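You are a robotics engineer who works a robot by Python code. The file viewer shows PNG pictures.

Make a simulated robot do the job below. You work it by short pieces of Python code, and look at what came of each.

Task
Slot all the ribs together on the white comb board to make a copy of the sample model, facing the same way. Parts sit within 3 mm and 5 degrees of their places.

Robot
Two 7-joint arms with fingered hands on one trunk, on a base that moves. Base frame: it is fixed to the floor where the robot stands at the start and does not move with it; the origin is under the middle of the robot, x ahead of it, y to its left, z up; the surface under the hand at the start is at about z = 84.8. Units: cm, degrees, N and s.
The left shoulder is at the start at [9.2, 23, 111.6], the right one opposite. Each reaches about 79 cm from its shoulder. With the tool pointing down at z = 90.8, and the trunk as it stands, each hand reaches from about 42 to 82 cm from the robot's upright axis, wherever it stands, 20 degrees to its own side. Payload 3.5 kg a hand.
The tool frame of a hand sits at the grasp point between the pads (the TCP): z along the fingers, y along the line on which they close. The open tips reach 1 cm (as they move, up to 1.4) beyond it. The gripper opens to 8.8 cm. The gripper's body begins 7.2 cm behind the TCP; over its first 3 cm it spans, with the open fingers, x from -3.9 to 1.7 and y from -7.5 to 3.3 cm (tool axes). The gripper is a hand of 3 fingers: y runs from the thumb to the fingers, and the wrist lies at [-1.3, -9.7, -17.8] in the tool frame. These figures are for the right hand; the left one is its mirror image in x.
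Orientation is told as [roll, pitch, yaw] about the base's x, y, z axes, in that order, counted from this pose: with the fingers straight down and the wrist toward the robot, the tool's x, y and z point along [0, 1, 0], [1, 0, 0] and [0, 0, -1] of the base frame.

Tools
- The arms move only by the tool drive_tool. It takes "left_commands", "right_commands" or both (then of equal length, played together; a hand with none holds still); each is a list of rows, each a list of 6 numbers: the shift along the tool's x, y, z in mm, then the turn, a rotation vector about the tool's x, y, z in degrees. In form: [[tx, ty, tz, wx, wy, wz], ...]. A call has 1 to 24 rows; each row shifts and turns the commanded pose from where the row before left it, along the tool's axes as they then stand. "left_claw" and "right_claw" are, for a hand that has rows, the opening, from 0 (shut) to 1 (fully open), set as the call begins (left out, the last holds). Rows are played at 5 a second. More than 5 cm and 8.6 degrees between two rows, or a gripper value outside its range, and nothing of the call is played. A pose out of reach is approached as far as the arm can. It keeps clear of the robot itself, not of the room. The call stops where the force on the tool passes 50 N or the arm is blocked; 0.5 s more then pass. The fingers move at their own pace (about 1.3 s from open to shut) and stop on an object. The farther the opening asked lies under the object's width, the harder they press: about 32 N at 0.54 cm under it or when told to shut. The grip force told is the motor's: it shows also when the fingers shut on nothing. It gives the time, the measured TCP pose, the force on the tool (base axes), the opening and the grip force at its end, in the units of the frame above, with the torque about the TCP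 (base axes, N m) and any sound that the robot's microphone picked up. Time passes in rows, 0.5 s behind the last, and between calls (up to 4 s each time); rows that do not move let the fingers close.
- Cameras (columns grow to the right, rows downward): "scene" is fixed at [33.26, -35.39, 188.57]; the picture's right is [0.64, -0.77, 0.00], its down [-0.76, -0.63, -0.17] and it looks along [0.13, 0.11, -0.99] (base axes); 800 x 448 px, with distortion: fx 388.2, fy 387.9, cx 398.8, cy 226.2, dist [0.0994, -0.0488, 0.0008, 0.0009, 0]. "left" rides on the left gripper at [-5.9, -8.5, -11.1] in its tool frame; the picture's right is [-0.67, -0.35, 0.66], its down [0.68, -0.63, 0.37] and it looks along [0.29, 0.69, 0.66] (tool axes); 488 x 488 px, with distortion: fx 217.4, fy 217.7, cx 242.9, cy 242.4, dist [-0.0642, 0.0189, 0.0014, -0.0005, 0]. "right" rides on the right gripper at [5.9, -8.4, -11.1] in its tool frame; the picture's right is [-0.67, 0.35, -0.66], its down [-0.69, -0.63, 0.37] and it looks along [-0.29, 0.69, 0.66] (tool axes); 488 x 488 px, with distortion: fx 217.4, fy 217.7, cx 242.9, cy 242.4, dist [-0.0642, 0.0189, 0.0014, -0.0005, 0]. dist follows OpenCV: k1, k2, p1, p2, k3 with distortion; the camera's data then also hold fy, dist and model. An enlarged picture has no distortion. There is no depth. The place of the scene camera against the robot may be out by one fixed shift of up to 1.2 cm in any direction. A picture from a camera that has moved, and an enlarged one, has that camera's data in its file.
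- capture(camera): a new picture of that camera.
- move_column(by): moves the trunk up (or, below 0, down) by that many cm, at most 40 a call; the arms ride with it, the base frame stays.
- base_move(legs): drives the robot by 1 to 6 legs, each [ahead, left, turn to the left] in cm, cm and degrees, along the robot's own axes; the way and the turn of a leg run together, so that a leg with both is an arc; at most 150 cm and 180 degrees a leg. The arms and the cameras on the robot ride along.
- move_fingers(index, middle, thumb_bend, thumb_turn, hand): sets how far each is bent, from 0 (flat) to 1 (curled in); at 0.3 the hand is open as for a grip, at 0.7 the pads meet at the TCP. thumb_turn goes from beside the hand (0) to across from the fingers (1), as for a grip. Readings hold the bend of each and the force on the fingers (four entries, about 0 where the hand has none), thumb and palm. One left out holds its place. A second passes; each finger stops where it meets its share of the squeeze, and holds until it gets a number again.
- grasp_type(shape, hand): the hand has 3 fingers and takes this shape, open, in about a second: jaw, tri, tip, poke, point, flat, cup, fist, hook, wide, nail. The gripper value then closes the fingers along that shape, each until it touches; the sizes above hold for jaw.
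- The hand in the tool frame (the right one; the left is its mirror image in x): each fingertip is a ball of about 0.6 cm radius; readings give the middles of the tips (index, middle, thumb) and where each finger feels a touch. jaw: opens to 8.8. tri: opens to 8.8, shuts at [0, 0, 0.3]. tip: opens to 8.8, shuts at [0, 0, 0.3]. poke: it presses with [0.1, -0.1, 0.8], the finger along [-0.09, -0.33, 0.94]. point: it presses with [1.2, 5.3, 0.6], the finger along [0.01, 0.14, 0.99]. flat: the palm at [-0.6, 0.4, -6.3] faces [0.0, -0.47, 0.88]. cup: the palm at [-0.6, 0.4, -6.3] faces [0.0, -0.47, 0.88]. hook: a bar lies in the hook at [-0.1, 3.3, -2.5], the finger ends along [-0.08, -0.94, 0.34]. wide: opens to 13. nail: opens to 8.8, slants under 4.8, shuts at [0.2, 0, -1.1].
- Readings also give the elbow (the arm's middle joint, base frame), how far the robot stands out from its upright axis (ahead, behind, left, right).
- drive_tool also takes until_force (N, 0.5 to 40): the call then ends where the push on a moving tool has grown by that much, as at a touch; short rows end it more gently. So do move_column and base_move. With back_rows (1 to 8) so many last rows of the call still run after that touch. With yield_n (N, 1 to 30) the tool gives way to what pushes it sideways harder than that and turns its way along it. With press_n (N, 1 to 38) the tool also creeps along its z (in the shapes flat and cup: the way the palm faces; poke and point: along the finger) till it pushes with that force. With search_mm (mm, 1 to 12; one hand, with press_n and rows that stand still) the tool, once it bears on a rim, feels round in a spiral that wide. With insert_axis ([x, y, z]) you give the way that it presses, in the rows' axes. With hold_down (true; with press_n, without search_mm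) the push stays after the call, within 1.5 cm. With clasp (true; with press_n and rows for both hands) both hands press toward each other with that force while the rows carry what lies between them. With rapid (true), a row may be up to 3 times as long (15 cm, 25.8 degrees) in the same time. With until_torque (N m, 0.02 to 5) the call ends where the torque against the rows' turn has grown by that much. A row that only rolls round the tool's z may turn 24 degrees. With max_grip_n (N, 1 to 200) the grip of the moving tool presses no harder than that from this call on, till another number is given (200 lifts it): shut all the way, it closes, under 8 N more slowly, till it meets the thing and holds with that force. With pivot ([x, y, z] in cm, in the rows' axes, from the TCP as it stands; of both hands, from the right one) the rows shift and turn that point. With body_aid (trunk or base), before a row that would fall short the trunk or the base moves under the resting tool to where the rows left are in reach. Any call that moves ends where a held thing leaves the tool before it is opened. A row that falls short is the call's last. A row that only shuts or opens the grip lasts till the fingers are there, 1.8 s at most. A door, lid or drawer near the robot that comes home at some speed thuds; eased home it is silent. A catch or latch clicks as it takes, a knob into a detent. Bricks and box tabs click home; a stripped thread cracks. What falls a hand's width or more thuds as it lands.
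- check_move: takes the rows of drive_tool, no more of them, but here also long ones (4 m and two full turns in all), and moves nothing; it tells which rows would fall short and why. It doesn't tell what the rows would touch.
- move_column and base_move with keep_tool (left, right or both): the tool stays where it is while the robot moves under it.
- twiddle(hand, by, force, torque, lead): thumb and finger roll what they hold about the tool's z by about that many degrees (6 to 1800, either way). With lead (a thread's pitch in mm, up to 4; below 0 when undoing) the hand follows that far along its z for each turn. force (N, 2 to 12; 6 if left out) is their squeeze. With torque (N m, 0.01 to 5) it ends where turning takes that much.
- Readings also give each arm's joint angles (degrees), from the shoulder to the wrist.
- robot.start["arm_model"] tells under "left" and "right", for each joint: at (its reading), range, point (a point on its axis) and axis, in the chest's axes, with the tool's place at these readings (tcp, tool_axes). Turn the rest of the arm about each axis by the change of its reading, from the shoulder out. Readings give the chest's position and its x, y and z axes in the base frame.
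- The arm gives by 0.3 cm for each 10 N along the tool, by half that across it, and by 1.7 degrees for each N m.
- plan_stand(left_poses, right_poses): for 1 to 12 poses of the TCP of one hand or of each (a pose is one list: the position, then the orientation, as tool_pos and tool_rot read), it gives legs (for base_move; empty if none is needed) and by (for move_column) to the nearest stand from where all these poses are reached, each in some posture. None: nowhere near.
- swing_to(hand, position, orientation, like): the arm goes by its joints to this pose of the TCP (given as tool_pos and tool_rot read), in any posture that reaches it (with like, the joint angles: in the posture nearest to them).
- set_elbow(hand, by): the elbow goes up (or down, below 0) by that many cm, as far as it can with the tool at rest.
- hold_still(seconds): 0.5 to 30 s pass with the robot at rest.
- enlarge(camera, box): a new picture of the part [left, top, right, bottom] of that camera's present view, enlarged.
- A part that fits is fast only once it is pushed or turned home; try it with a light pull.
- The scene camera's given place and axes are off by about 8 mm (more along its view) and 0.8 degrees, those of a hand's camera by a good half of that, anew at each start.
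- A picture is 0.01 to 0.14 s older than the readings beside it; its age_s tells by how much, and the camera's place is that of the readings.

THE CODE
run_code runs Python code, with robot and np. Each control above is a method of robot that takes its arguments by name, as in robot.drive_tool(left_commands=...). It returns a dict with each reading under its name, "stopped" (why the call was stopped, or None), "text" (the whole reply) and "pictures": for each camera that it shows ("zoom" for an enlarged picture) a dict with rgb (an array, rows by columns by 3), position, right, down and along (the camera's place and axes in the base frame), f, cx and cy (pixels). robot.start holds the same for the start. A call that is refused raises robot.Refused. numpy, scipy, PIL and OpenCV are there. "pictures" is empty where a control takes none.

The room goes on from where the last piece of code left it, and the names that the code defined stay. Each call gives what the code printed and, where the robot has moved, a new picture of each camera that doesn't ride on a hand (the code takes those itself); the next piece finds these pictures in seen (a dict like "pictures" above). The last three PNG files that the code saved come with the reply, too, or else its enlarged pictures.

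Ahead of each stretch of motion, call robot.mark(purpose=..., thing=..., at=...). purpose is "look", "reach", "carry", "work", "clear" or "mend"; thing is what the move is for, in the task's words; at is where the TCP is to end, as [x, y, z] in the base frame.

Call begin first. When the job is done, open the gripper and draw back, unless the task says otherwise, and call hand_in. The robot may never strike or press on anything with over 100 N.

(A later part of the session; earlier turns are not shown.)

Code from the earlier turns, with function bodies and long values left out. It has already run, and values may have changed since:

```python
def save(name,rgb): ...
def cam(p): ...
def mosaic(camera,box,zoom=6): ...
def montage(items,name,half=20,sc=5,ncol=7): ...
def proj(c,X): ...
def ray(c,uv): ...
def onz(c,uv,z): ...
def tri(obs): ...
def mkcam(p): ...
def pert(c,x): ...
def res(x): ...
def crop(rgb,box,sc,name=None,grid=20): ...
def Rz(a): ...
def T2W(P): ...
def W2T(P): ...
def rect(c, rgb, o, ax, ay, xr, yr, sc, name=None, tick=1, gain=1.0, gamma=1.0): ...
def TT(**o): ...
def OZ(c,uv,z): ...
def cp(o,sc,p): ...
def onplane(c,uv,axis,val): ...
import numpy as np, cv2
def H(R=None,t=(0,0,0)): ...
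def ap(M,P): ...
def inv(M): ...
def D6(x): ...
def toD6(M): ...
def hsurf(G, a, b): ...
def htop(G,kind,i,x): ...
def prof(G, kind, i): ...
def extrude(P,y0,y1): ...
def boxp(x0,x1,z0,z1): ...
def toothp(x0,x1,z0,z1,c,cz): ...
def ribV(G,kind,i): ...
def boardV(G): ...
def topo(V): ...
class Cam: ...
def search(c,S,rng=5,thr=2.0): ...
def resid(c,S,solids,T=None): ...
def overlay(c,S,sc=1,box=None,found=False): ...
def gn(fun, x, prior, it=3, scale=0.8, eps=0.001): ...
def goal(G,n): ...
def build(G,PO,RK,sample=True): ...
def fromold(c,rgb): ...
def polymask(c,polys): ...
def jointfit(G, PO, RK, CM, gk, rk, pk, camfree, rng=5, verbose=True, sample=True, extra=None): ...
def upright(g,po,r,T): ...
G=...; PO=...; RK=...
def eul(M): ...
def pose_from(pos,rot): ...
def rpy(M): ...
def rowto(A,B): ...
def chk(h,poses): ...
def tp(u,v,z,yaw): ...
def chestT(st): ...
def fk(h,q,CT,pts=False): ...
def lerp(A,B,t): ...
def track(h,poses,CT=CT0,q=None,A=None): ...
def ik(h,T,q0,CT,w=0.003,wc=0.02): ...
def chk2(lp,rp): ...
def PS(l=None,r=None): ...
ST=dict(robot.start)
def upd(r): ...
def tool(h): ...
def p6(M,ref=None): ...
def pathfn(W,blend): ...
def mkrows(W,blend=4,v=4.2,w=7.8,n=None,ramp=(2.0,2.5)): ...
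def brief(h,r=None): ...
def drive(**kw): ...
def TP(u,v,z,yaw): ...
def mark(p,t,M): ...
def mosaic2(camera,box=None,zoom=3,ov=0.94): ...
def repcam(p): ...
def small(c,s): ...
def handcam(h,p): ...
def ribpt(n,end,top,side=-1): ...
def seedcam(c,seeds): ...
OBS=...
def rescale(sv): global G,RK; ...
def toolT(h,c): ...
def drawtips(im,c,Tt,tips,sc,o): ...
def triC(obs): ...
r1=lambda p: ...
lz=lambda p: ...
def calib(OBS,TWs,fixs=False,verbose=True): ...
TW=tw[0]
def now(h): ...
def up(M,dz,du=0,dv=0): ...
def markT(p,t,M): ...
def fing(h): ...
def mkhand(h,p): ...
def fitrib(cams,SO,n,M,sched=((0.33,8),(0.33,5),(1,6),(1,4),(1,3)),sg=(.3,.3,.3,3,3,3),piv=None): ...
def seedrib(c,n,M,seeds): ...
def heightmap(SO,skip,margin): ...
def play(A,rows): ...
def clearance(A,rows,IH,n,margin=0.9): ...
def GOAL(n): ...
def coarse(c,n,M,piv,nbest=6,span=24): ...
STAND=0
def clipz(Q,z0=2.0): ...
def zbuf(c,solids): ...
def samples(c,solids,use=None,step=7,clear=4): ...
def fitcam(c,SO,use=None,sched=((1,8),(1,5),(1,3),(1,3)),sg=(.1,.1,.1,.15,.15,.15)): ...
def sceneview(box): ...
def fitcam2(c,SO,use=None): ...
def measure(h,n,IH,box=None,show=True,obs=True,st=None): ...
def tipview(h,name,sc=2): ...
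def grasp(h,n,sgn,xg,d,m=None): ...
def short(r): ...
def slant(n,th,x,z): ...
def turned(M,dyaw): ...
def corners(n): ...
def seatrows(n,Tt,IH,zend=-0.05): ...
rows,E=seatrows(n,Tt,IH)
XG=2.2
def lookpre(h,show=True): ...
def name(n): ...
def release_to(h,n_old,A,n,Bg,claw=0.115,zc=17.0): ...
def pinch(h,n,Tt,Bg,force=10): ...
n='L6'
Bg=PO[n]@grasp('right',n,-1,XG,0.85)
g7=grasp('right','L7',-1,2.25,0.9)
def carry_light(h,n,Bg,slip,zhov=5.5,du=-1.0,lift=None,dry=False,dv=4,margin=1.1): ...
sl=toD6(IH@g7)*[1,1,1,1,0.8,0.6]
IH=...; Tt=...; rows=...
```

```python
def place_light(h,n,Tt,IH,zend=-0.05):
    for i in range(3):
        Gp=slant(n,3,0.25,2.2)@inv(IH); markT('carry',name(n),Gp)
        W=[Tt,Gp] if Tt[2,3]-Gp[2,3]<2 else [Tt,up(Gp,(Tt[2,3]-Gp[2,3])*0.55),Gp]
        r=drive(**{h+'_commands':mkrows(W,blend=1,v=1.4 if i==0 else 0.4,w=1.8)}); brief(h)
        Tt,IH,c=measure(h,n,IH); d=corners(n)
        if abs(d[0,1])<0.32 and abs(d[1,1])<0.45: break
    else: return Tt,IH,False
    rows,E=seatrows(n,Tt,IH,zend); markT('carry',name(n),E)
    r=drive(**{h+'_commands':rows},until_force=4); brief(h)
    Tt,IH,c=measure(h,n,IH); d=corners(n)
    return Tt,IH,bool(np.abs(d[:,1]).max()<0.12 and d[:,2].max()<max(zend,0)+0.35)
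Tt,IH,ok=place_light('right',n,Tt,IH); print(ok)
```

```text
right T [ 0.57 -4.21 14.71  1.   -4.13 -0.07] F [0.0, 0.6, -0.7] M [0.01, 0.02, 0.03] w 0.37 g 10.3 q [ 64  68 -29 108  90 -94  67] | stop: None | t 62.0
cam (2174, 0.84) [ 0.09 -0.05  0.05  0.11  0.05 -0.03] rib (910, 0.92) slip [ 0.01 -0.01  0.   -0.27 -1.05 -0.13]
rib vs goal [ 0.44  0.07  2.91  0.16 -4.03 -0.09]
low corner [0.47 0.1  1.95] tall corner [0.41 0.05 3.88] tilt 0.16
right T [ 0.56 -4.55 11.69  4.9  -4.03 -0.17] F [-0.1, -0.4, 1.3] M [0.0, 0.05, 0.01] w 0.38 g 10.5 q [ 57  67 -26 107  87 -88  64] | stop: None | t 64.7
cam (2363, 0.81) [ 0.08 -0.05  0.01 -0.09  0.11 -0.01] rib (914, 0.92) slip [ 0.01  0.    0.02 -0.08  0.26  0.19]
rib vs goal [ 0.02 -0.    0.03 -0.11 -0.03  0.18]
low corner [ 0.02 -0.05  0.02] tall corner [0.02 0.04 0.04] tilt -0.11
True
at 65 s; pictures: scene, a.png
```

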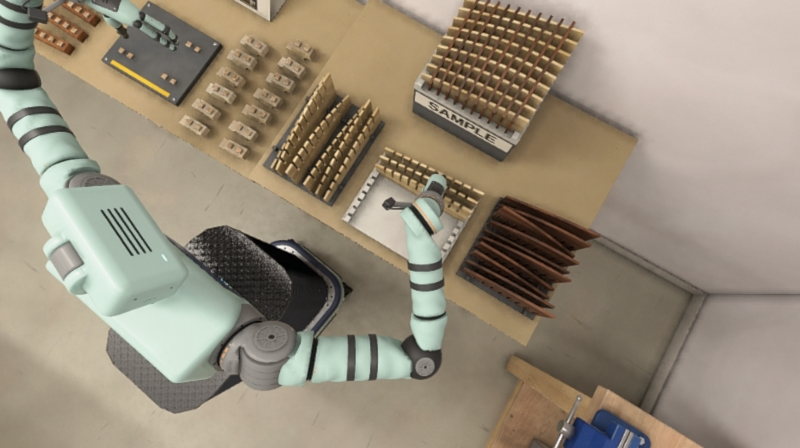

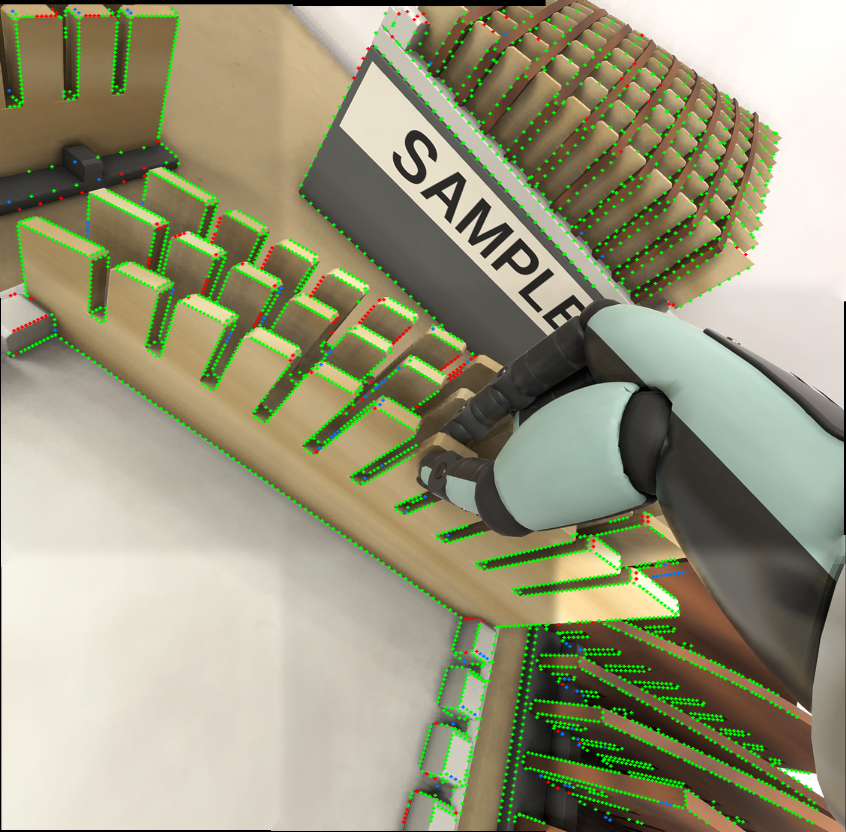

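```python
def cycle_light(h,n_old,Tt,n,sgn,sl,d=0.85,xg=None,zend=-0.05,zc=17,**kw):
    PO[n_old]=GOAL(n_old); Bg=PO[n]@grasp(h,n,sgn,xg or XG,d)
    release_to(h,n_old,Tt,n,Bg,zc=zc)
    Tt,c,q=lookpre(h); e=toD6(inv(up(Bg,2.6))@Tt); print('pre-grasp error',e)
    if q[1]<0.65: return Tt,None,False
    r,rows,IH=carry_light(h,n,Bg,sl,dry=True,**kw)
    if len(rows)>24 or not pinch(h,n,Tt,Bg): return Tt,None,False
    if not 0.25<ST[h+'_width']<0.7: return Tt,None,False
    r,rows,IH=carry_light(h,n,Bg,sl,**kw)
    if not r or r['stopped']: return Tt,IH,False
    Tt,IH,c=measure(h,n,IH); corners(n)
    print('slip vs grasp',toD6(IH@grasp(h,n,sgn,xg or XG,d)))
    return place_light(h,n,Tt,IH,zend)
sl=np.array([0,0,0,3.6,-3.8,0.8])
Tt,IH,ok=cycle_light('right','L6',Tt,'L5',-1,sl,d=0.8,xg=2.15); print(ok)
```

```text
open 1.03 [0.0, 0.0, 0.0, 0.0, 0.0, 0.0]
right T [ 1.93 33.04 13.89  0.07 -0.4  89.83] F [-0.5, 0.1, -0.7] M [0.04, 0.02, -0.01] w 1.19 g 0.0 q [  92   13  -37   60  117 -103   -7] | stop: None | t 69.8
cam (1888, 0.69) [-0.12 -0.02  0.1  -0.09  0.07 -0.05] tool [ 1.9  33.1  13.83 -0.1  -0.41 89.78]
pre-grasp error [ 0.02 -0.03 -0.27 -0.3  -0.1   0.28]
lift 12.0 rows 20 clear [5.58 2.13 1.84 1.71 1.69 1.71 3.65 3.56 3.22 2.37 1.99 6.38 9.3  6.39 4.45 3.68]
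right T [ 1.75 33.02 10.84  0.07 -0.3  90.23] F [-0.2, -0.6, 0.9] M [-0.02, 0.02, -0.03] w 1.19 g 0.1 q [  89   12  -38   60  114 -101  -10] | stop: None | t 71.5
right T [ 1.75 33.02 10.81  0.07 -0.3  90.23] F [1.1, -0.6, -0.1] M [0.01, 0.02, -0.02] w 0.47 g 10.4 q [  89   12  -38   60  114 -101  -10] | stop: None | t 72.8
tips [[0.09, 0.66, 0.31], [-0.7, -0.29, -4.45], [-0.02, -0.73, 0.16]] ff [8.3, 0.0, 0.0, 0.1, 8.1, 0.0] bend [0.7, 0.97, 0.67, 1.0] {'right_touch': [[0.09, 0.28, 0.31], None, [-0.03, -0.44, 0.09]]}
lift 12.0 rows 20 clear [5.58 2.13 1.84 1.71 1.69 1.71 3.65 3.56 3.22 2.37 1.99 6.38 9.3  6.39 4.45 3.68]
right T [-2.72 -4.07 17.6   1.   -3.53  1.33] F [0.2, 0.2, -0.1] M [0.02, -0.01, 0.0] w 0.37 g 10.3 q [ 68  78 -32 113  99 -92  69] | stop: None | t 77.3
tips [[0.09, 0.66, 0.31], [-0.73, -0.23, -4.91], [-0.08, -0.71, 0.17]] ff [8.4, 0.1, 0.0, 0.0, 8.5, 0.0] bend [0.7, 1.0, 0.68, 1.0] {'right_touch': [[0.08, 0.38, 0.3], None, [-0.05, -0.26, 0.22]]}
cam (2571, 0.89) [ 0.05 -0.03  0.05 -0.06 -0.02 -0.01] rib (819, 0.92) slip [-0.01 -0.04  0.08  0.96  0.32  5.66]
rib vs goal [ 0.24 -0.95  6.25  0.71 -2.45  6.25]
low corner [ 0.34 -2.44  5.66] tall corner [0.15 0.54 6.85] tilt 0.71
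slip vs grasp [ 0.02 -0.03 -0.08  2.83 -3.31 -4.88]
right T [-1.88 -4.13 14.2   0.4  -2.83 -4.87] F [-0.9, -0.6, -1.1] M [0.02, -0.04, 0.01] w 0.37 g 9.9 q [ 68  75 -37 114  91 -94  78] | stop: None | t 79.7
cam (2323, 0.83) [ 0.05  0.08 -0.11  0.05 -0.09 -0.02] rib (812, 0.94) slip [-0.   -0.    0.   -0.15 -1.36 -0.26]
rib vs goal [ 0.49 -0.06  2.77 -0.27 -4.42 -0.35]
low corner [0.53 0.02 1.71] tall corner [ 0.45 -0.14  3.83] tilt -0.27
right T [-1.78 -4.28 11.2   4.9  -2.63 -5.17] F [0.5, -0.2, -0.7] M [0.03, 0.05, 0.0] w 0.39 g 9.6 q [ 61  75 -35 114  88 -85  75] | stop: None | t 82.5
cam (2471, 0.79) [-0.01  0.02  0.03  0.07 -0.01 -0.06] rib (812, 0.91) slip [-0.01  0.02 -0.01 -0.2  -0.16  0.25]
rib vs goal [ 0.03 -0.01  0.06 -0.23 -0.14 -0.04]
low corner [0.03 0.   0.02] tall corner [ 0.03 -0.02  0.09] tilt -0.23
True
at 82 s; pictures: scene, a.png
```

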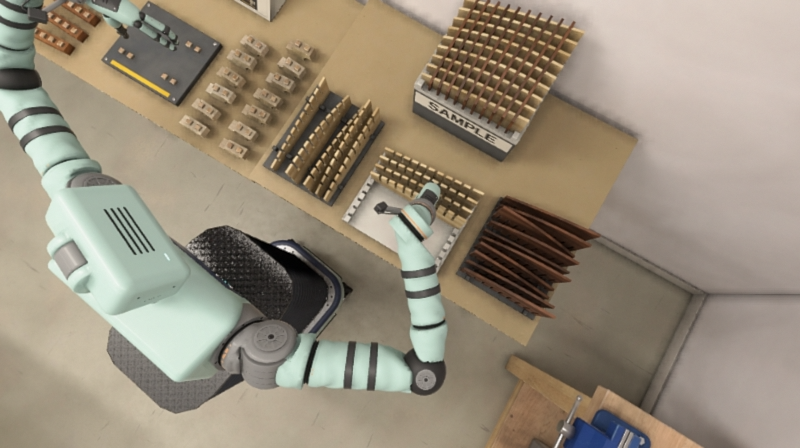

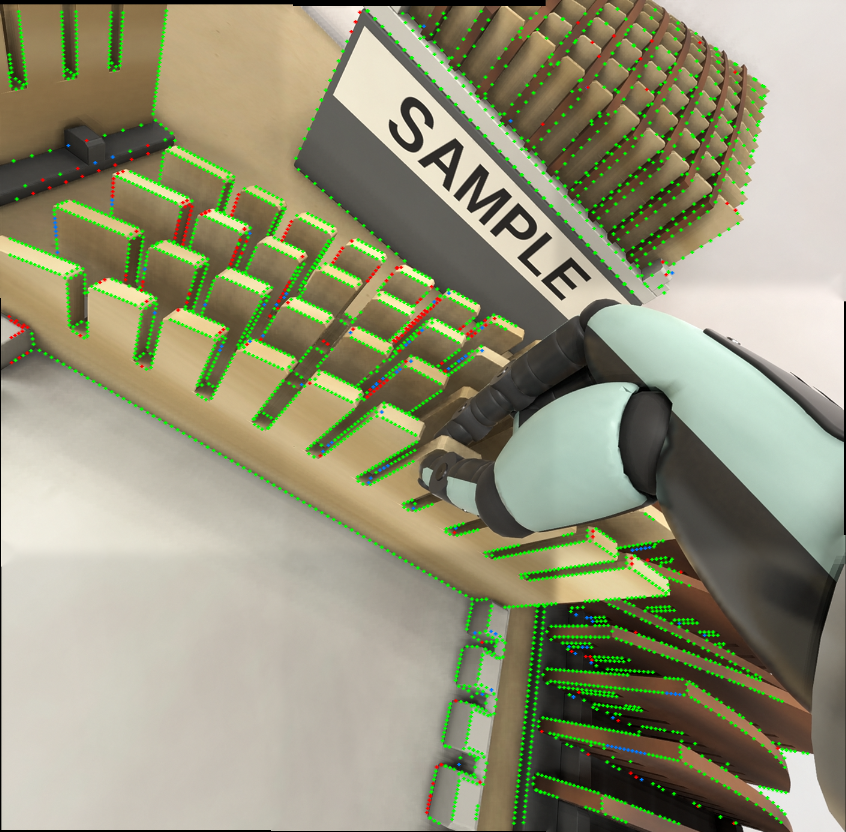

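```python
def chkW(h,W):
    A=now(h); rows=[]
    for B in W: rows.append(rowto(A,B)); A=B
    print(robot.check_move(**{h+'_commands':rows})['text'].split('\n')[0])
g0=grasp('right','L0',-1,XG,0.9); IHp=D6(sl)@inv(g0); A=now('right')
chkW('right',[up(A,6),up(PO['L0']@g0,10),PO['L0']@g0,up(PO['L0']@g0,13),slant('L0',3,0,12)@inv(IHp),slant('L0',3,0,3)@inv(IHp),turned(slant('L0',3,0,3)@inv(IHp),6),turned(slant('L0',0,0,0)@inv(IHp),6),turned(slant('L0',0,0,0)@inv(IHp),-6),turned(slant('L0',3,0,3)@inv(IHp),-6)])
```

```text
every row is in reach
at 82 s; pictures: scene
```

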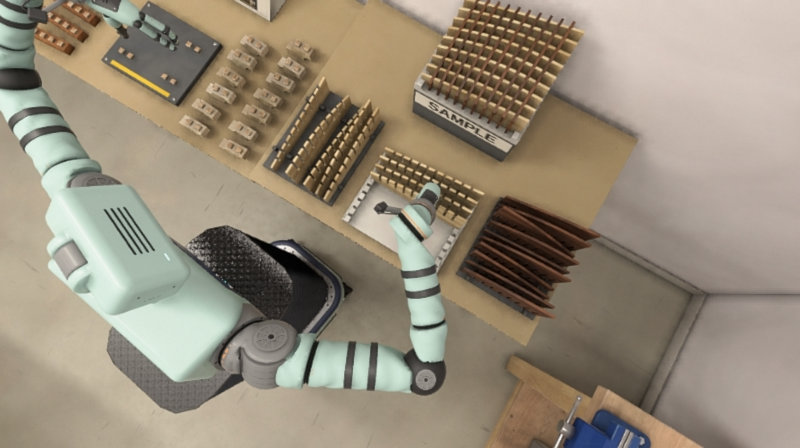

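```python
def place_light(h,n,Tt,IH,zend=-0.05):
    for i in range(3):
        Gp=slant(n,3,0.2,2.5 if i==0 else 2.25)@inv(IH); markT('carry',name(n),Gp)
        W=[Tt,Gp] if Tt[2,3]-Gp[2,3]<2 else [Tt,up(Gp,(Tt[2,3]-Gp[2,3])*0.55),Gp]
        r=drive(**{h+'_commands':mkrows(W,blend=1,v=1.4 if i==0 else 0.4,w=1.8)}); brief(h)
        Tt,IH,c=measure(h,n,IH); d=corners(n)
        if abs(d[0,1])<0.32 and abs(d[1,1])<0.45: break
    else: return Tt,IH,False
    rows,E=seatrows(n,Tt,IH,zend); markT('carry',name(n),E)
    r=drive(**{h+'_commands':rows},until_force=4); brief(h)
    Tt,IH,c=measure(h,n,IH); d=corners(n)
    return Tt,IH,bool(np.abs(d[:,1]).max()<0.12 and d[:,2].max()<max(zend,0)+0.35)
sl=np.array([0,0,0,3.3,-3.6,0.0])
Tt,IH,ok=cycle_light('right','L5',Tt,'L0',-1,sl,d=0.9,xg=2.2,du=0,zhov=4.5); print(ok)
```

```text
open 1.03 [0.1, 0.0, 0.0, 0.0, 0.1, 0.0]
right T [ 1.96 35.55  8.55 -0.03 -0.1  90.13] F [-0.3, -0.8, 1.0] M [0.01, 0.01, -0.02] w 1.17 g 0.0 q [ 89   9 -42  56 112 -95 -14] | stop: None | t 88.4
cam (1029, 0.7) [ 0.06 -0.06  0.05 -0.11 -0.09 -0.04] tool [ 2.01 35.6   8.51 -0.1   0.1  90.01]
pre-grasp error [-0.03  0.08  0.11  0.09 -0.1   0.02]
lift 11.5 rows 20 clear [11.97  2.94  1.68  1.46  1.38  1.42  3.21  3.17  3.25  6.62  7.81  7.72  8.58  5.54  3.48  2.68]
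right T [ 1.8  35.49  6.12 -0.03 -0.1  90.13] F [-0.4, -0.7, -0.1] M [0.02, -0.01, 0.0] w 1.17 g 0.1 q [ 86   8 -42  56 109 -93 -16] | stop: None | t 90.0
right T [ 1.8  35.49  6.12 -0.03 -0.1  90.13] F [-0.9, 0.7, 0.2] M [0.0, 0.02, 0.0] w 0.45 g 10.0 q [ 86   8 -42  57 109 -93 -16] | stop: None | t 91.3
tips [[0.05, 0.57, 0.29], [-0.62, -0.29, -4.44], [-0.03, -0.72, 0.22]] ff [8.2, 0.1, 0.0, 0.0, 8.2, 0.0] bend [0.7, 0.97, 0.68, 1.0] {'right_touch': [[0.07, 0.25, 0.32], None, [0.03, -0.26, 0.12]]}
lift 11.5 rows 20 clear [11.97  2.94  1.68  1.46  1.38  1.42  3.21  3.17  3.25  6.62  7.81  7.72  8.58  5.54  3.48  2.68]
right T [-13.95  -4.54  11.87   0.8   -3.43   0.43] F [-0.2, 0.4, -0.7] M [0.01, 0.01, 0.0] w 0.41 g 10.3 q [ 47 102 -29 138  87 -67  76] | stop: None | t 96.3
tips [[0.05, 0.57, 0.29], [-0.71, -0.15, -4.81], [-0.03, -0.72, 0.22]] ff [8.4, 0.1, 0.0, 0.0, 8.4, 0.0] bend [0.7, 1.0, 0.68, 1.0] {'right_touch': [[0.02, 0.26, 0.28], None, [0.19, -0.26, 0.28]]}
cam (2655, 0.79) [ 0.15 -0.14  0.   -0.08 -0.13  0.05] rib (685, 0.91) slip [ 0.11  0.   -0.05  0.62  0.71  2.36]
rib vs goal [ 0.38 -0.05  5.27  0.61 -2.16  2.81]
low corner [ 0.41 -0.72  4.75] tall corner [0.35 0.62 5.79] tilt 0.61
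slip vs grasp [-0.11 -0.    0.04  2.75 -2.82 -2.36]
right T [-13.92  -4.03   9.65  -0.    -2.83  -2.57] F [0.7, 0.5, 0.0] M [0.03, -0.02, -0.01] w 0.41 g 10.3 q [ 47  97 -32 140  82 -74  84] | stop: None | t 97.6
cam (2396, 0.75) [-0.02 -0.11  0.07  0.05  0.01  0.02] rib (682, 0.91) slip [-0.   -0.    0.    0.1   0.   -0.04]
rib vs goal [ 0.12  0.05  3.2   0.04 -2.96 -0.3 ]
low corner [0.14 0.13 2.49] tall corner [ 0.1  -0.02  3.91] tilt 0.04
right T [-13.86  -4.25   6.37   2.7   -2.73  -2.27] F [0.7, -0.4, 1.3] M [0.0, -0.03, 0.04] w 0.41 g 10.0 q [ 41  96 -33 138  74 -66  83] | stop: None | t 100.4
cam (2520, 0.69) [ 0.02 -0.11  0.17  0.01 -0.08 -0.03] rib (675, 0.89) slip [ 0.02  0.    0.03 -0.68  0.23 -0.12]
rib vs goal [-0.01 -0.01  0.02 -0.61  0.03  0.01]
low corner [-0.01 -0.01  0.03] tall corner [-0.01 -0.01  0.01] tilt -0.61
True
at 100 s; pictures: scene, a.png
```

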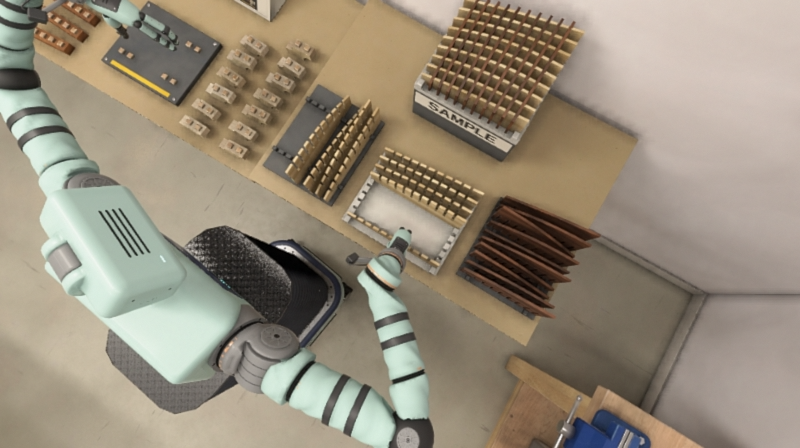

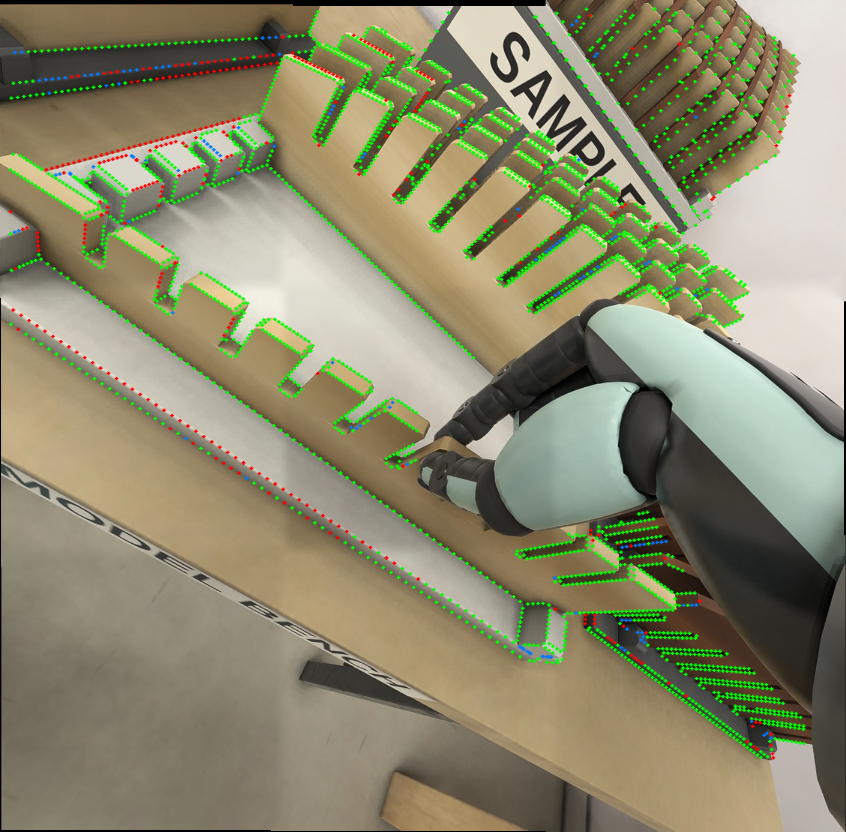

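```python
sl=np.array([0,0,0,3.1,-3.4,-1.0])
Tt,IH,ok=cycle_light('right','L0',Tt,'L3',-1,sl,d=0.9,xg=2.15,du=-0.5,zhov=5.0,zc=15); print(ok)
```

```text
open 0.79 [0.1, 0.0, 0.0, 0.1, 0.1, 0.1]
right T [ 1.83 21.17 12.    0.17  0.1  89.83] F [-0.1, 0.3, 0.0] M [0.01, 0.0, -0.01] w 1.08 g 0.1 q [  85   31  -43   72  128 -102  -13] | stop: None | t 104.9
cam (2254, 0.77) [ 0.02 -0.14  0.16 -0.03  0.08 -0.01] tool [ 1.88 21.29 11.96  0.06  0.05 89.88]
pre-grasp error [0.03 0.1  0.14 0.06 0.06 0.15]
lift 11.0 rows 20 clear [4.49 5.25 5.89 4.83 4.19 2.95 2.29 1.66 1.33 1.44 1.46 6.46 8.51 5.81 3.92 3.18]
right T [ 1.74 21.18  9.6   0.17  0.1  89.73] F [0.2, -0.4, 0.2] M [0.0, -0.04, -0.02] w 1.08 g 0.1 q [  83   31  -43   72  125 -100  -15] | stop: None | t 106.4
right T [ 1.83 21.05  9.72  0.17  0.   89.73] F [-1.0, 0.4, -0.1] M [0.0, -0.08, 0.02] w 0.31 g 10.2 q [  83   31  -43   72  126 -100  -15] | stop: None | t 108.0
tips [[0.07, 0.62, 0.35], [-0.75, -0.21, -4.64], [0.03, -0.78, 0.25]] ff [8.2, 0.0, 0.0, 0.0, 7.9, 0.0] bend [0.7, 0.99, 0.68, 1.0] {'right_touch': [[0.1, 0.17, 0.27], None, [0.03, -0.38, 0.14]]}
lift 11.0 rows 20 clear [4.49 5.25 5.89 4.83 4.19 2.95 2.29 1.66 1.33 1.44 1.46 6.46 8.51 5.81 3.92 3.18]
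right T [-7.19 -4.54 15.72  0.4  -3.13 -0.97] F [-0.3, -0.2, 0.2] M [0.01, -0.01, -0.02] w 0.49 g 9.9 q [ 72  91 -45 124  96 -80  74] | stop: None | t 113.1
tips [[0.07, 0.62, 0.35], [-0.73, -0.16, -4.81], [0.04, -0.7, 0.06]] ff [8.6, 0.0, 0.0, 0.1, 8.6, 0.0] bend [0.7, 1.0, 0.67, 1.0] {'right_touch': [[0.13, 0.39, 0.22], None, [0.07, -0.36, 0.2]]}
cam (2985, 0.8) [ 0.   -0.03  0.05  0.02  0.04 -0.02] rib (806, 0.91) slip [-0.04 -0.03 -0.1  -1.36 -1.1   1.07]
rib vs goal [ 0.67 -0.67  5.64 -1.33 -4.07  1.06]
low corner [ 0.7  -0.94  4.67] tall corner [ 0.63 -0.41  6.61] tilt -1.33
slip vs grasp [ 0.03 -0.04  0.1   4.48 -4.48 -2.06]
right T [-6.66 -3.94 13.28  1.6  -4.03 -2.07] F [0.5, -0.1, -0.8] M [-0.03, 0.01, 0.03] w 0.52 g 9.9 q [ 68  89 -46 126  89 -77  77] | stop: None | t 114.5
cam (3042, 0.76) [-0.   -0.05  0.09  0.04 -0.06  0.01] rib (815, 0.94) slip [-0.01  0.01  0.01 -0.51 -1.21 -0.37]
rib vs goal [ 0.21 -0.2   3.12 -0.84 -4.16 -0.38]
low corner [ 0.25 -0.12  2.12] tall corner [ 0.18 -0.28  4.12] tilt -0.84
right T [-6.79 -4.33 10.04  5.6  -5.13 -2.07] F [-0.4, -0.4, -0.7] M [0.05, 0.02, -0.01] w 0.5 g 9.8 q [ 61  90 -45 126  82 -66  75] | stop: None | t 117.3
cam (3228, 0.75) [-0.04 -0.02  0.04  0.01 -0.1  -0.01] rib (819, 0.91) slip [ 0.03 -0.01 -0.02  0.07  0.04  0.08]
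rib vs goal [ 0.    0.02  0.02  0.36 -0.18  0.13]
low corner [ 0.   -0.01 -0.02] tall corner [0.   0.05 0.07] tilt 0.36
True
at 117 s; pictures: scene, a.png
```

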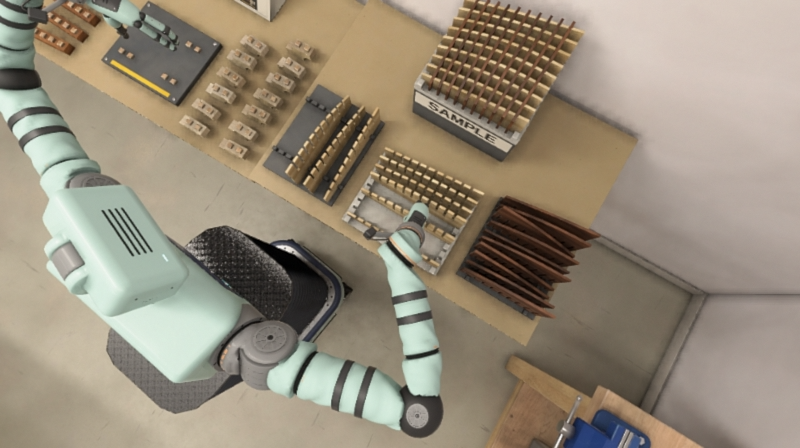

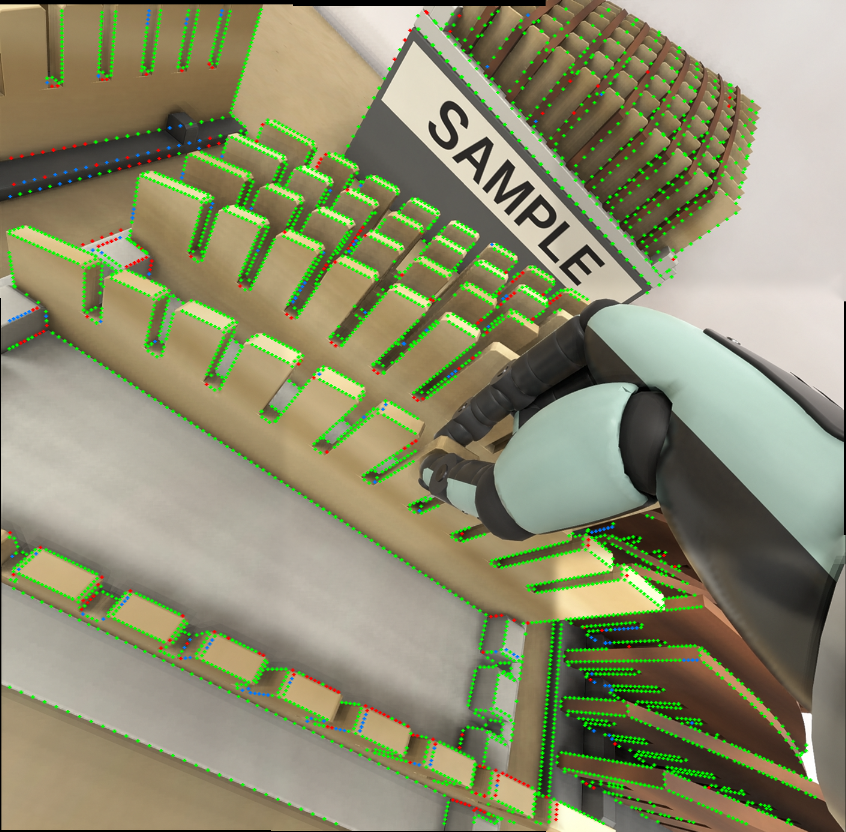

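```python
def carry_light(h,n,Bg,slip,zhov=5.5,du=-1.0,lift=None,dry=False,dv=4,margin=1.1,duv=0.0,rise=0.0):
    A=Bg; IH0=inv(Bg)@PO[n]; IH=D6(slip)@IH0
    Gp=up(slant(n,3,0.25,zhov),0,du=du)@inv(IH)
    for lf in ([lift] if lift else np.arange(3,20,0.5)):
        top=up(A,lf+1.5); W1=up(Gp,max(top[2,3]+rise-Gp[2,3],1.0),du=duv,dv=dv)
        rows=mkrows([A,top,W1,Gp],blend=[(2.5,4),(4,5)],v=4.4,w=7.2,ramp=(3,3))
        cl=clearance(A,rows,IH,n,margin); XY=np.array([np.linalg.norm(M[:2,3]-A[:2,3]) for M in play(A,rows)[::3]])
        k0=np.argmax(XY>0.25)
        if cl[k0:].min()>1.3: break
    print('lift',lf,'rows',len(rows),'clear',cl[k0:])
    if dry or len(rows)>24 or cl[k0:].min()<1.0: return None,rows,IH
    markT('carry',name(n),Gp)
    r=drive(**{h+'_commands':rows}); brief(h); fing(h); return r,rows,IH
sl=np.array([0,0,0,3.3,-3.4,-1.3])
Tt,IH,ok=cycle_light('right','L3',Tt,'L1',-1,sl,d=0.9,xg=2.15,du=1.0,zhov=5.0,zc=14,dv=2); print(ok)
```

```text
open 0.81 [0.0, 0.0, 0.1, 0.0, 0.0, 0.0]
right T [ 1.92 18.75 10.15 -0.03 -0.1  89.83] F [0.8, 0.3, 0.1] M [0.0, -0.02, -0.01] w 1.03 g 0.0 q [ 85  37 -48  73 131 -96 -19] | stop: None | t 122.0
cam (1992, 0.74) [-0.02 -0.07  0.08  0.03  0.17 -0.06] tool [ 1.92 18.81 10.03 -0.06 -0.3  89.85]
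pre-grasp error [ 0.    0.01 -0.11 -0.26 -0.06  0.19]
lift 11.5 rows 20 clear [11.8  12.09  5.3   4.67  3.99  2.83  2.19  1.67  1.51  1.78  3.17  3.    9.07  6.19  4.03  3.18]
right T [ 1.77 18.74  7.29 -0.03 -0.1  89.83] F [-0.1, -0.2, 0.3] M [-0.01, -0.01, -0.02] w 1.03 g 0.1 q [ 82  36 -48  74 128 -94 -21] | stop: None | t 123.6
right T [ 1.78 18.74  7.27 -0.03 -0.1  89.83] F [0.9, 1.1, 0.0] M [-0.02, -0.04, 0.02] w 0.33 g 9.1 q [ 82  36 -48  74 128 -94 -21] | stop: None | t 124.5
tips [[0.06, 0.54, 0.29], [-0.72, -0.34, -4.26], [0.0, -0.86, 0.2]] ff [7.9, 0.1, 0.0, 0.0, 7.8, 0.0] bend [0.7, 0.95, 0.68, 1.0] {'right_touch': [[0.08, 0.17, 0.33], None, [-0.02, -0.37, 0.2]]}
lift 11.5 rows 20 clear [11.8  12.09  5.3   4.67  3.99  2.83  2.19  1.67  1.51  1.78  3.17  3.    9.07  6.19  4.03  3.18]
right T [-10.3   -4.31  13.61   0.5   -3.13  -1.17] F [-0.5, 0.7, -0.9] M [-0.02, -0.02, 0.0] w 0.2 g 9.9 q [ 73  98 -52 132  91 -72  77] | stop: None | t 129.6
tips [[0.06, 0.54, 0.29], [-0.65, -0.19, -4.82], [0.0, -0.86, 0.2]] ff [8.8, 0.0, 0.0, 0.1, 8.8, 0.0] bend [0.69, 1.0, 0.69, 1.0] {'right_touch': [[0.1, 0.36, 0.28], None, [0.02, -0.28, 0.21]]}
cam (2959, 0.85) [ 0.09 -0.05 -0.02  0.02 -0.01 -0.05] rib (726, 0.89) slip [ 0.08 -0.04 -0.04  0.63 -0.28  1.27]
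rib vs goal [ 0.51  1.14  5.78  0.45 -3.23  1.43]
low corner [0.53 0.8  5.  ] tall corner [0.48 1.48 6.56] tilt 0.45
slip vs grasp [-0.08 -0.04  0.03  2.7  -3.64 -2.6 ]
right T [-11.6   -4.03  10.96   0.9   -2.83  -2.47] F [0.9, -0.2, -0.5] M [0.0, -0.02, 0.0] w 0.2 g 10.1 q [ 69  98 -54 136  84 -70  82] | stop: None | t 130.9
cam (3084, 0.82) [ 0.04 -0.1   0.29 -0.05  0.03  0.03] rib (724, 0.74) slip [ 0.01  0.02 -0.05 -0.93 -0.34  0.17]
rib vs goal [ 0.18 -0.17  3.   -0.81 -3.15  0.3 ]
low corner [ 0.2  -0.25  2.25] tall corner [ 0.16 -0.1   3.76] tilt -0.81
right T [-11.35  -4.15   7.75   3.7   -3.53  -3.07] F [0.0, -1.5, -1.4] M [-0.02, 0.02, 0.03] w 0.19 g 10.6 q [ 64  98 -55 135  75 -63  84] | stop: None | t 133.8
cam (3323, 0.8) [ 0.08  0.08  0.07 -0.01 -0.01  0.05] rib (729, 0.77) slip [ 0.05 -0.01  0.05 -1.09 -0.07  0.33]
rib vs goal [ 0.    0.01  0.09 -1.16 -0.34  0.04]
low corner [0. 0. 0.] tall corner [0.   0.02 0.17] tilt -1.16
True
at 134 s; pictures: scene, a.png
```

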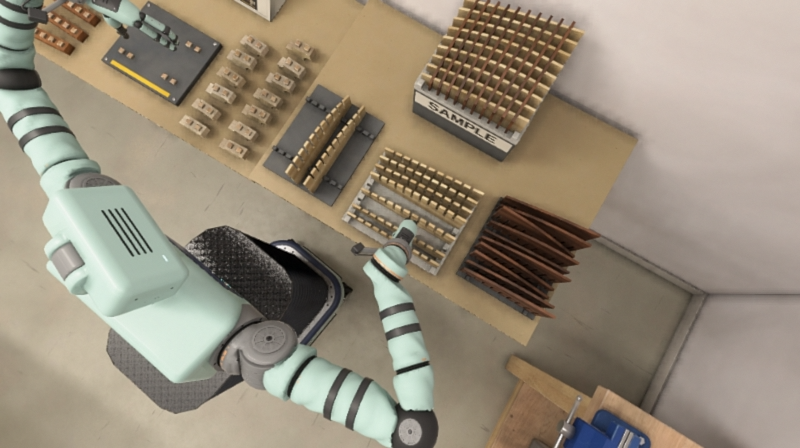

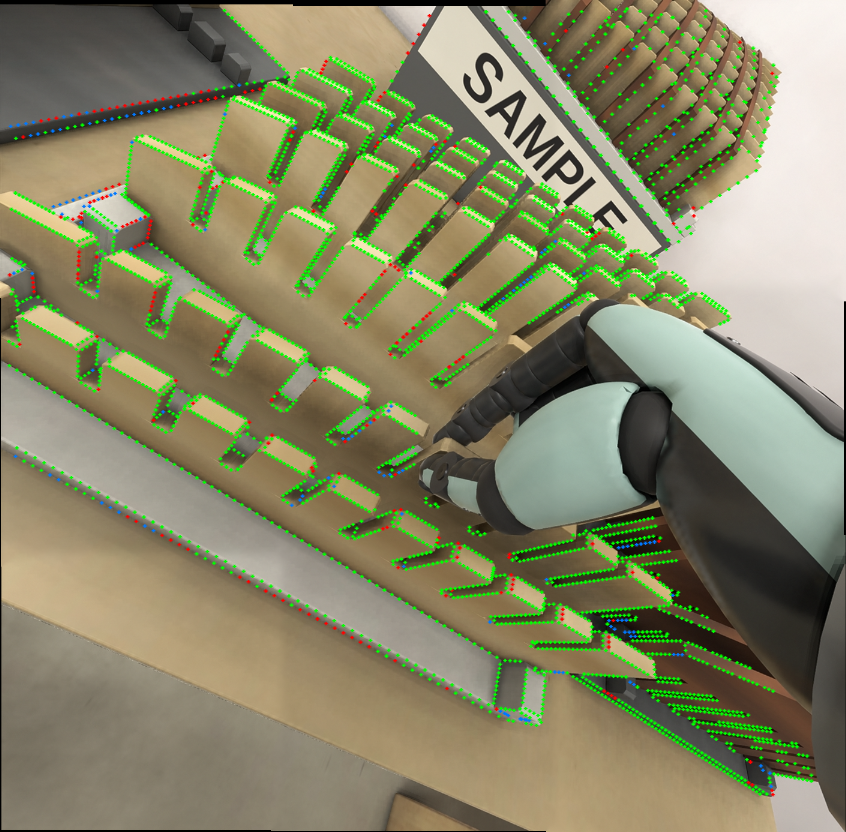

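```python
CTn=chestT(ST)
def emul(dx,dy,hd):
    Bm=H(Rz(hd),(dx,dy,0)); return lambda M:inv(Bm)@TW@M      # table pose -> base pose as seen from the present stand
def chkS(stand,lp,rp,lpre=[],rpre=[]):
    e=emul(*stand); out={}; n=max(len(lp)+len(lpre),len(rp)+len(rpre))
    for h,poses,pre in(('left',lp,lpre),('right',rp,rpre)):
        rows=[]; A=tool(h)
        for B in [TW@p_ for p_ in pre]+[e(p_) for p_ in poses]: rows.append(rowto(A,B)); A=B
        out[h+'_commands']=rows+[[0.]*6]*(n-len(rows))
    t=robot.check_move(**out)['text']; return ' | '.join(l for l in t.split('\n') if 'fingertips' not in l)[:330]
pt=lambda u,v,z,yaw,r_=0,p_=0:pose_from((u,v,z),(r_,p_,yaw))
Lseq=[pt(-2.5,28.3,16,-90),pt(-2.5,28.3,10,-90),pt(-2.5,28.3,24,-90),pt(-4.3,-4.3,24,0,0,-4),pt(-4.3,-4.3,15,6,0,-4),pt(-4.3,-4.3,10.5,6,4,-4),pt(-4.3,-4.3,10.5,-6,4,-4),pt(-4.3,-4.3,16,0),pt(-2.5,23.5,14,-90),pt(-2.5,23.5,8,-90),pt(-2.5,23.5,20,-90),pt(-9,-4.3,21,0,0,-4),pt(-9,-4.3,13,6,0,-4),pt(-9,-4.3,8.5,6,4,-4),pt(-9,-4.3,8.5,-6,4,-4)]
for stand in[(15,-15,0),(12,-20,0),(10,-25,0),(5,-20,0),(12,-20,-8),(0,-20,0)]:
    print(stand,'L:',chkS(stand,Lseq,[pt(5,-33,22,0)],rpre=[pt(-11,-4,20,0)],lpre=[]))
```

```text
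(15, -15, 0) L: left hand would fall short: row 13, 14, 15 (row 13: the arm would meet the robot's body; short by 0.9 cm and 1.0 degrees; another posture of the arm reaches the last pose; with body_aid the robot looks for a place from which the rows are in reach)
(12, -20, 0) L: every row is in reach
(10, -25, 0) L: left hand would fall short: row 3 (row 3: joint 5 at its end (1 is at the shoulder); short by 0.5 cm and 0.0 degrees; another posture of the arm reaches the last pose; with body_aid the robot looks for a place from which the rows are in reach)
(5, -20, 0) L: every row is in reach
(12, -20, -8) L: left hand would fall short: row 4, 5, 6, 7, 8, 9, 12, 13, 14, 15 (row 4: joint 2 at its end (1 is at the shoulder); short by 9.4 cm and 26.0 degrees; another posture of the arm reaches the last pose; with body_aid the robot looks for a place from which the rows are in reach)
(0, -20, 0) L: every row is in reach
at 134 s; pictures: scene
```

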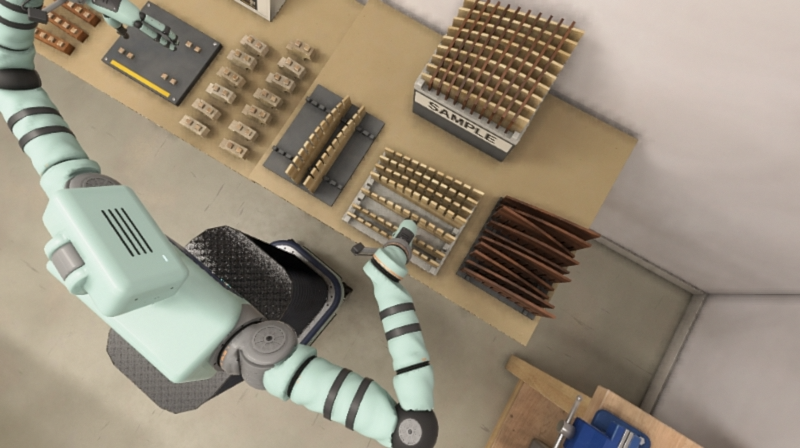

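```python
Dseq1=[pt(10.4,-33.6,16,0),pt(10.4,-33.6,11,0),pt(10.4,-33.6,27,0),pt(-3.1,-12.8,30,90),pt(-3.1,-12.8,13,90),pt(-3.1,-12.8,18,90),pt(-11,-33.6,16,0),pt(-11,-33.6,11,0),pt(-11,-33.6,27,0),pt(-3.1,-10.5,30,90),pt(-3.1,8.6,20,90),pt(-3.1,8.6,8,90)]
Dseq2=[pt(5.6,-31.2,16,0),pt(5.6,-31.2,11,0),pt(5.6,-31.2,27,0),pt(-3.1,-8,29,-90),pt(-3.1,-8,26,-94),pt(-3.1,-8,12,-90),pt(-3.1,-8,18,-90),pt(-6.3,-31.2,14,0),pt(-6.3,-31.2,7,0),pt(-6.3,-31.2,27,0),pt(-3.1,6.2,27,-90),pt(-3.1,6.2,18,-94),pt(-3.1,6.2,9,-90)]
for stand in[(15,-15,0),(12,-20,0),(10,-25,0),(12,-12,8),(12,-20,8),(15,-20,15)]:
    print(stand,'R+:',chkS(stand,[],Dseq1,rpre=[pt(-11,-4,20,0)]))
    print(stand,'R-:',chkS(stand,[],Dseq2,rpre=[pt(-11,-4,20,0)]))
```

```text
(15, -15, 0) R+: right hand would fall short: row 5, 6, 11, 12, 13 (row 5: joint 5 at its end (1 is at the shoulder); short by 3.7 cm and 13.0 degrees; another posture of the arm reaches the last pose; with body_aid the robot looks for a place from which the rows are in reach)
(15, -15, 0) R-: right hand would fall short: row 5, 6, 7, 12, 13, 14 (row 5: joint 1, 5, 7 at its end (1 is at the shoulder); short by 1.8 cm and 7.0 degrees; another posture of the arm reaches the last pose; with body_aid the robot looks for a place from which the rows are in reach)
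(12, -20, 0) R+: right hand would fall short: row 11, 12, 13 (row 11: joint 1, 5 at its end (1 is at the shoulder); short by 2.0 cm and 8.0 degrees; another posture of the arm reaches the last pose; with body_aid the robot looks for a place from which the rows are in reach)
(12, -20, 0) R-: right hand would fall short: row 5, 6, 7, 12, 13, 14 (row 5: joint 5, 7 at its end (1 is at the shoulder); short by 2.3 cm and 8.0 degrees; another posture of the arm reaches the last pose; with body_aid the robot looks for a place from which the rows are in reach)
(10, -25, 0) R+: every row is in reach
(10, -25, 0) R-: right hand would fall short: row 5, 6, 7, 8, 12, 13, 14 (row 5: joint 5, 7 at its end (1 is at the shoulder); short by 3.1 cm and 11.0 degrees; another posture of the arm reaches the last pose; with body_aid the robot looks for a place from which the rows are in reach)
(12, -12, 8) R+: right hand would fall short: row 5, 6, 11, 12 (row 5: joint 5 at its end (1 is at the shoulder); short by 6.2 cm and 22.0 degrees; another posture of the arm reaches the last pose; with body_aid the robot looks for a place from which the rows are in reach)
(12, -12, 8) R-: right hand would fall short: row 5, 6, 7, 8, 9, 12, 13, 14 (row 5: joint 1, 7 at its end (1 is at the shoulder); short by 3.4 cm and 12.0 degrees; another posture of the arm reaches the last pose; with body_aid the robot looks for a place from which the rows are in reach)
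(12, -20, 8) R+: right hand would fall short: row 5, 11, 12, 13 (row 5: joint 5 at its end (1 is at the shoulder); short by 1.8 cm and 6.0 degrees; another posture of the arm reaches the last pose; with body_aid the robot looks for a place from which the rows are in reach)
(12, -20, 8) R-: right hand would fall short: row 5, 6, 7, 9, 12, 13, 14 (row 5: joint 1, 5, 7 at its end (1 is at the shoulder); short by 2.6 cm and 9.0 degrees; another posture of the arm reaches the last pose; with body_aid the robot looks for a place from which the rows are in reach)
(15, -20, 15) R+: right hand would fall short: row 5, 6, 8, 9, 10, 11, 12 (row 5: joint 1, 5 at its end (1 is at the shoulder); short by 4.3 cm and 15.0 degrees; another posture of the arm reaches the last pose; with body_aid the robot looks for a place from which the rows are in reach)
(15, -20, 15) R-: right hand would fall short: row 5, 6, 7, 8, 9, 10, 11, 12, 13, 14 (row 5: joint 2, 5, 7 at its end (1 is at the shoulder); short by 6.1 cm and 22.0 degrees; another posture of the arm reaches the last pose; with body_aid the robot looks for a place from which the rows are in reach)
at 134 s; pictures: scene
```

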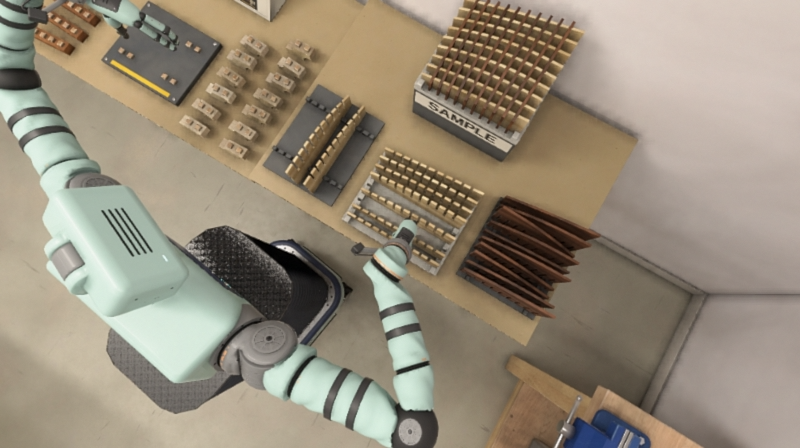

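```python
def emul(dx,dy,hd,dz=0):
    Bm=H(Rz(hd),(dx,dy,dz)); return lambda M:inv(Bm)@TW@M
def sh(t):
    import re
    return re.sub(r'; (another|no clear|with body).*?\)',')',t).replace(' (1 is at the shoulder)','').replace('hand would fall short','')
for stand in[(12,-20,0,10),(12,-20,0,16),(7,-20,0,12),(10,-15,0,12),(12,-20,0,22),(8,-18,-8,14)]:
    print(stand)
    print('   L :',sh(chkS(stand,Lseq,[pt(5,-33,22,0)],rpre=[pt(-11,-4,20,0)])))
    print('   R+:',sh(chkS(stand,[],Dseq1,rpre=[pt(-11,-4,20,0)])))
    print('   R-:',sh(chkS(stand,[],Dseq2,rpre=[pt(-11,-4,20,0)])))
```

```text
(12, -20, 0, 10)
   L : left : row 13, 14, 15 (row 13: the arm would meet the robot's body; short by 2.5 cm and 2.0 degrees)
   R+: every row is in reach
   R-: right : row 7, 12, 13, 14 (row 7: the arm would meet the robot's body; short by 1.2 cm and 0.0 degrees)
(12, -20, 0, 16)
   L : left : row 12, 13, 14, 15 (row 12: the arm would meet the robot's body; short by 0.7 cm and 2.0 degrees)
   R+: every row is in reach
   R-: right : row 7, 8, 9, 12, 13, 14 (row 7: the arm would meet the robot's body; short by 7.5 cm and 2.0 degrees)
(7, -20, 0, 12)
   L : every row is in reach
   R+: every row is in reach
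   R-: right : row 7, 12, 13, 14 (row 7: the arm would meet the robot's body; short by 0.9 cm and 0.0 degrees)
(10, -15, 0, 12)
   L : every row is in reach
   R+: every row is in reach
   R-: right : row 7, 12, 13, 14 (row 7: joint 3, 7 at its end; short by 3.2 cm and 1.0 degrees)
(12, -20, 0, 22)
   L : left : row 12, 13 (row 12: joint 7 at its end; short by 1.5 cm and 5.0 degrees)
   R+: every row is in reach
   R-: right : row 7, 8, 9, 10, 11, 12, 13, 14 (row 7: the arm would meet the robot's body; short by 13.7 cm and 4.0 degrees)
(8, -18, -8, 14)
   L : left : row 13, 14, 15 (row 13: the arm would meet the robot's body; short by 2.2 cm and 2.0 degrees)
   R+: every row is in reach
   R-: right : row 7, 8, 12, 13, 14 (row 7: the arm would meet the robot's body; short by 5.7 cm and 1.0 degrees)
at 134 s; pictures: scene
```

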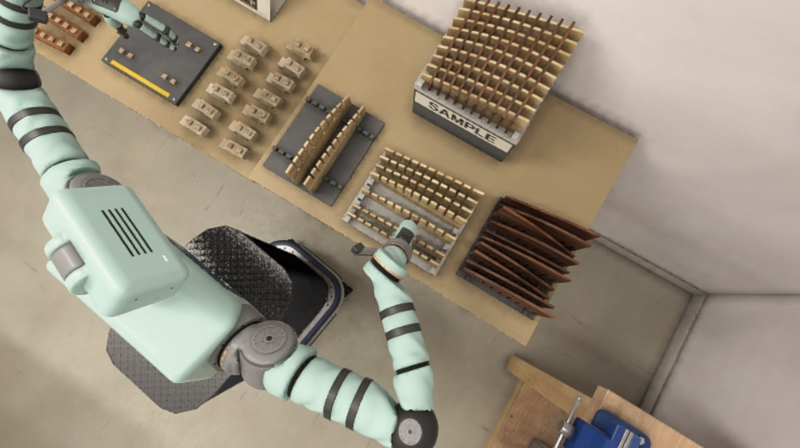

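```python
Dseq3=[pt(-3.1,-10,20,90),pt(5.6,-31.2,18,179),pt(5.6,-31.2,11,179),pt(5.6,-31.2,27,179),pt(-3.1,-8,29,90),pt(-3.1,-8,12,90),pt(-3.1,-8,18,90),pt(-6.3,-31.2,14,179),pt(-6.3,-31.2,7,179),pt(-6.3,-31.2,25,179),pt(-3.1,6.2,27,90),pt(-3.1,6.2,9,90)]
for stand in[(7,-20,0,12),(10,-15,0,12),(10,-20,0,16),(15,-20,0,18),(15,-25,0,22),(18,-30,0,16)]:
    print(stand,'R180:',sh(chkS(stand,[],Dseq3,rpre=[pt(-11,-4,20,0)])))
for stand in[(8,-40,0,0),(8,-40,0,8),(5,-45,0,6),(10,-36,0,8),(8,-40,8,8)]:
    print(stand)
    print('   L-:',sh(chkS(stand,[pt(-3,10,25,-60)]+Dseq2,[pt(-10,-65,25,60)],rpre=[pt(-11,-4,20,0)])))
    print('   R+:',sh(chkS(stand,[],Dseq1,rpre=[pt(-11,-4,20,0)])))
```

```text
(7, -20, 0, 12) R180: right : row 3, 4, 5, 6, 9, 10, 11, 12 (row 3: joint 5 at its end; short by 13.1 cm and 52.0 degrees)
(10, -15, 0, 12) R180: right : row 3, 4, 5, 6, 9, 10, 11, 12, 13 (row 3: joint 5 at its end; short by 14.1 cm and 56.0 degrees)
(10, -20, 0, 16) R180: right : row 3, 4, 5, 6, 11, 12, 13 (row 3: joint 5 at its end; short by 10.4 cm and 40.0 degrees)
(15, -20, 0, 18) R180: right : row 3, 5, 6, 7, 11, 12, 13 (row 3: joint 5 at its end; short by 6.2 cm and 24.0 degrees)
(15, -25, 0, 22) R180: right : row 5, 6 (row 5: joint 5 at its end; short by 6.5 cm and 0.0 degrees)
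(18, -30, 0, 16) R180: right : row 3, 5, 6, 11, 12 (row 3: joint 5 at its end; short by 5.3 cm and 21.0 degrees)
(8, -40, 0, 0)
   L-: right : row 2, 3, 4, 5, 6, 7, 8, 9, 10, 11, 12, 13, 14 (row 2: joint 5 at its end; short by 0.5 cm and 2.0 degrees)
   R+: every row is in reach
(8, -40, 0, 8)
   L-: every row is in reach
   R+: every row is in reach
(5, -45, 0, 6)
   L-: every row is in reach
   R+: right : row 12, 13 (row 12: the arm would meet the robot's body; short by 7.3 cm and 0.0 degrees; no clear posture reaches the last pose from here; it does with the base 7.1 cm ahead and 7.1 to the left; it does with the tool turned by [24.0, -18.0, 0.0] degrees about the base axes; with body_aid the robot l
(10, -36, 0, 8)
   L-: every row is in reach
   R+: right : row 8, 10 (row 8: joint 4 at its end; short by 1.1 cm and 4.0 degrees)
(8, -40, 8, 8)
   L-: left : row 4 (row 4: the arm would meet the robot's body; short by 4.0 cm and 0.0 degrees)
   R+: right : row 8, 9, 10 (row 8: joint 4 at its end; short by 3.0 cm and 12.0 degrees)
at 134 s; pictures: scene
```

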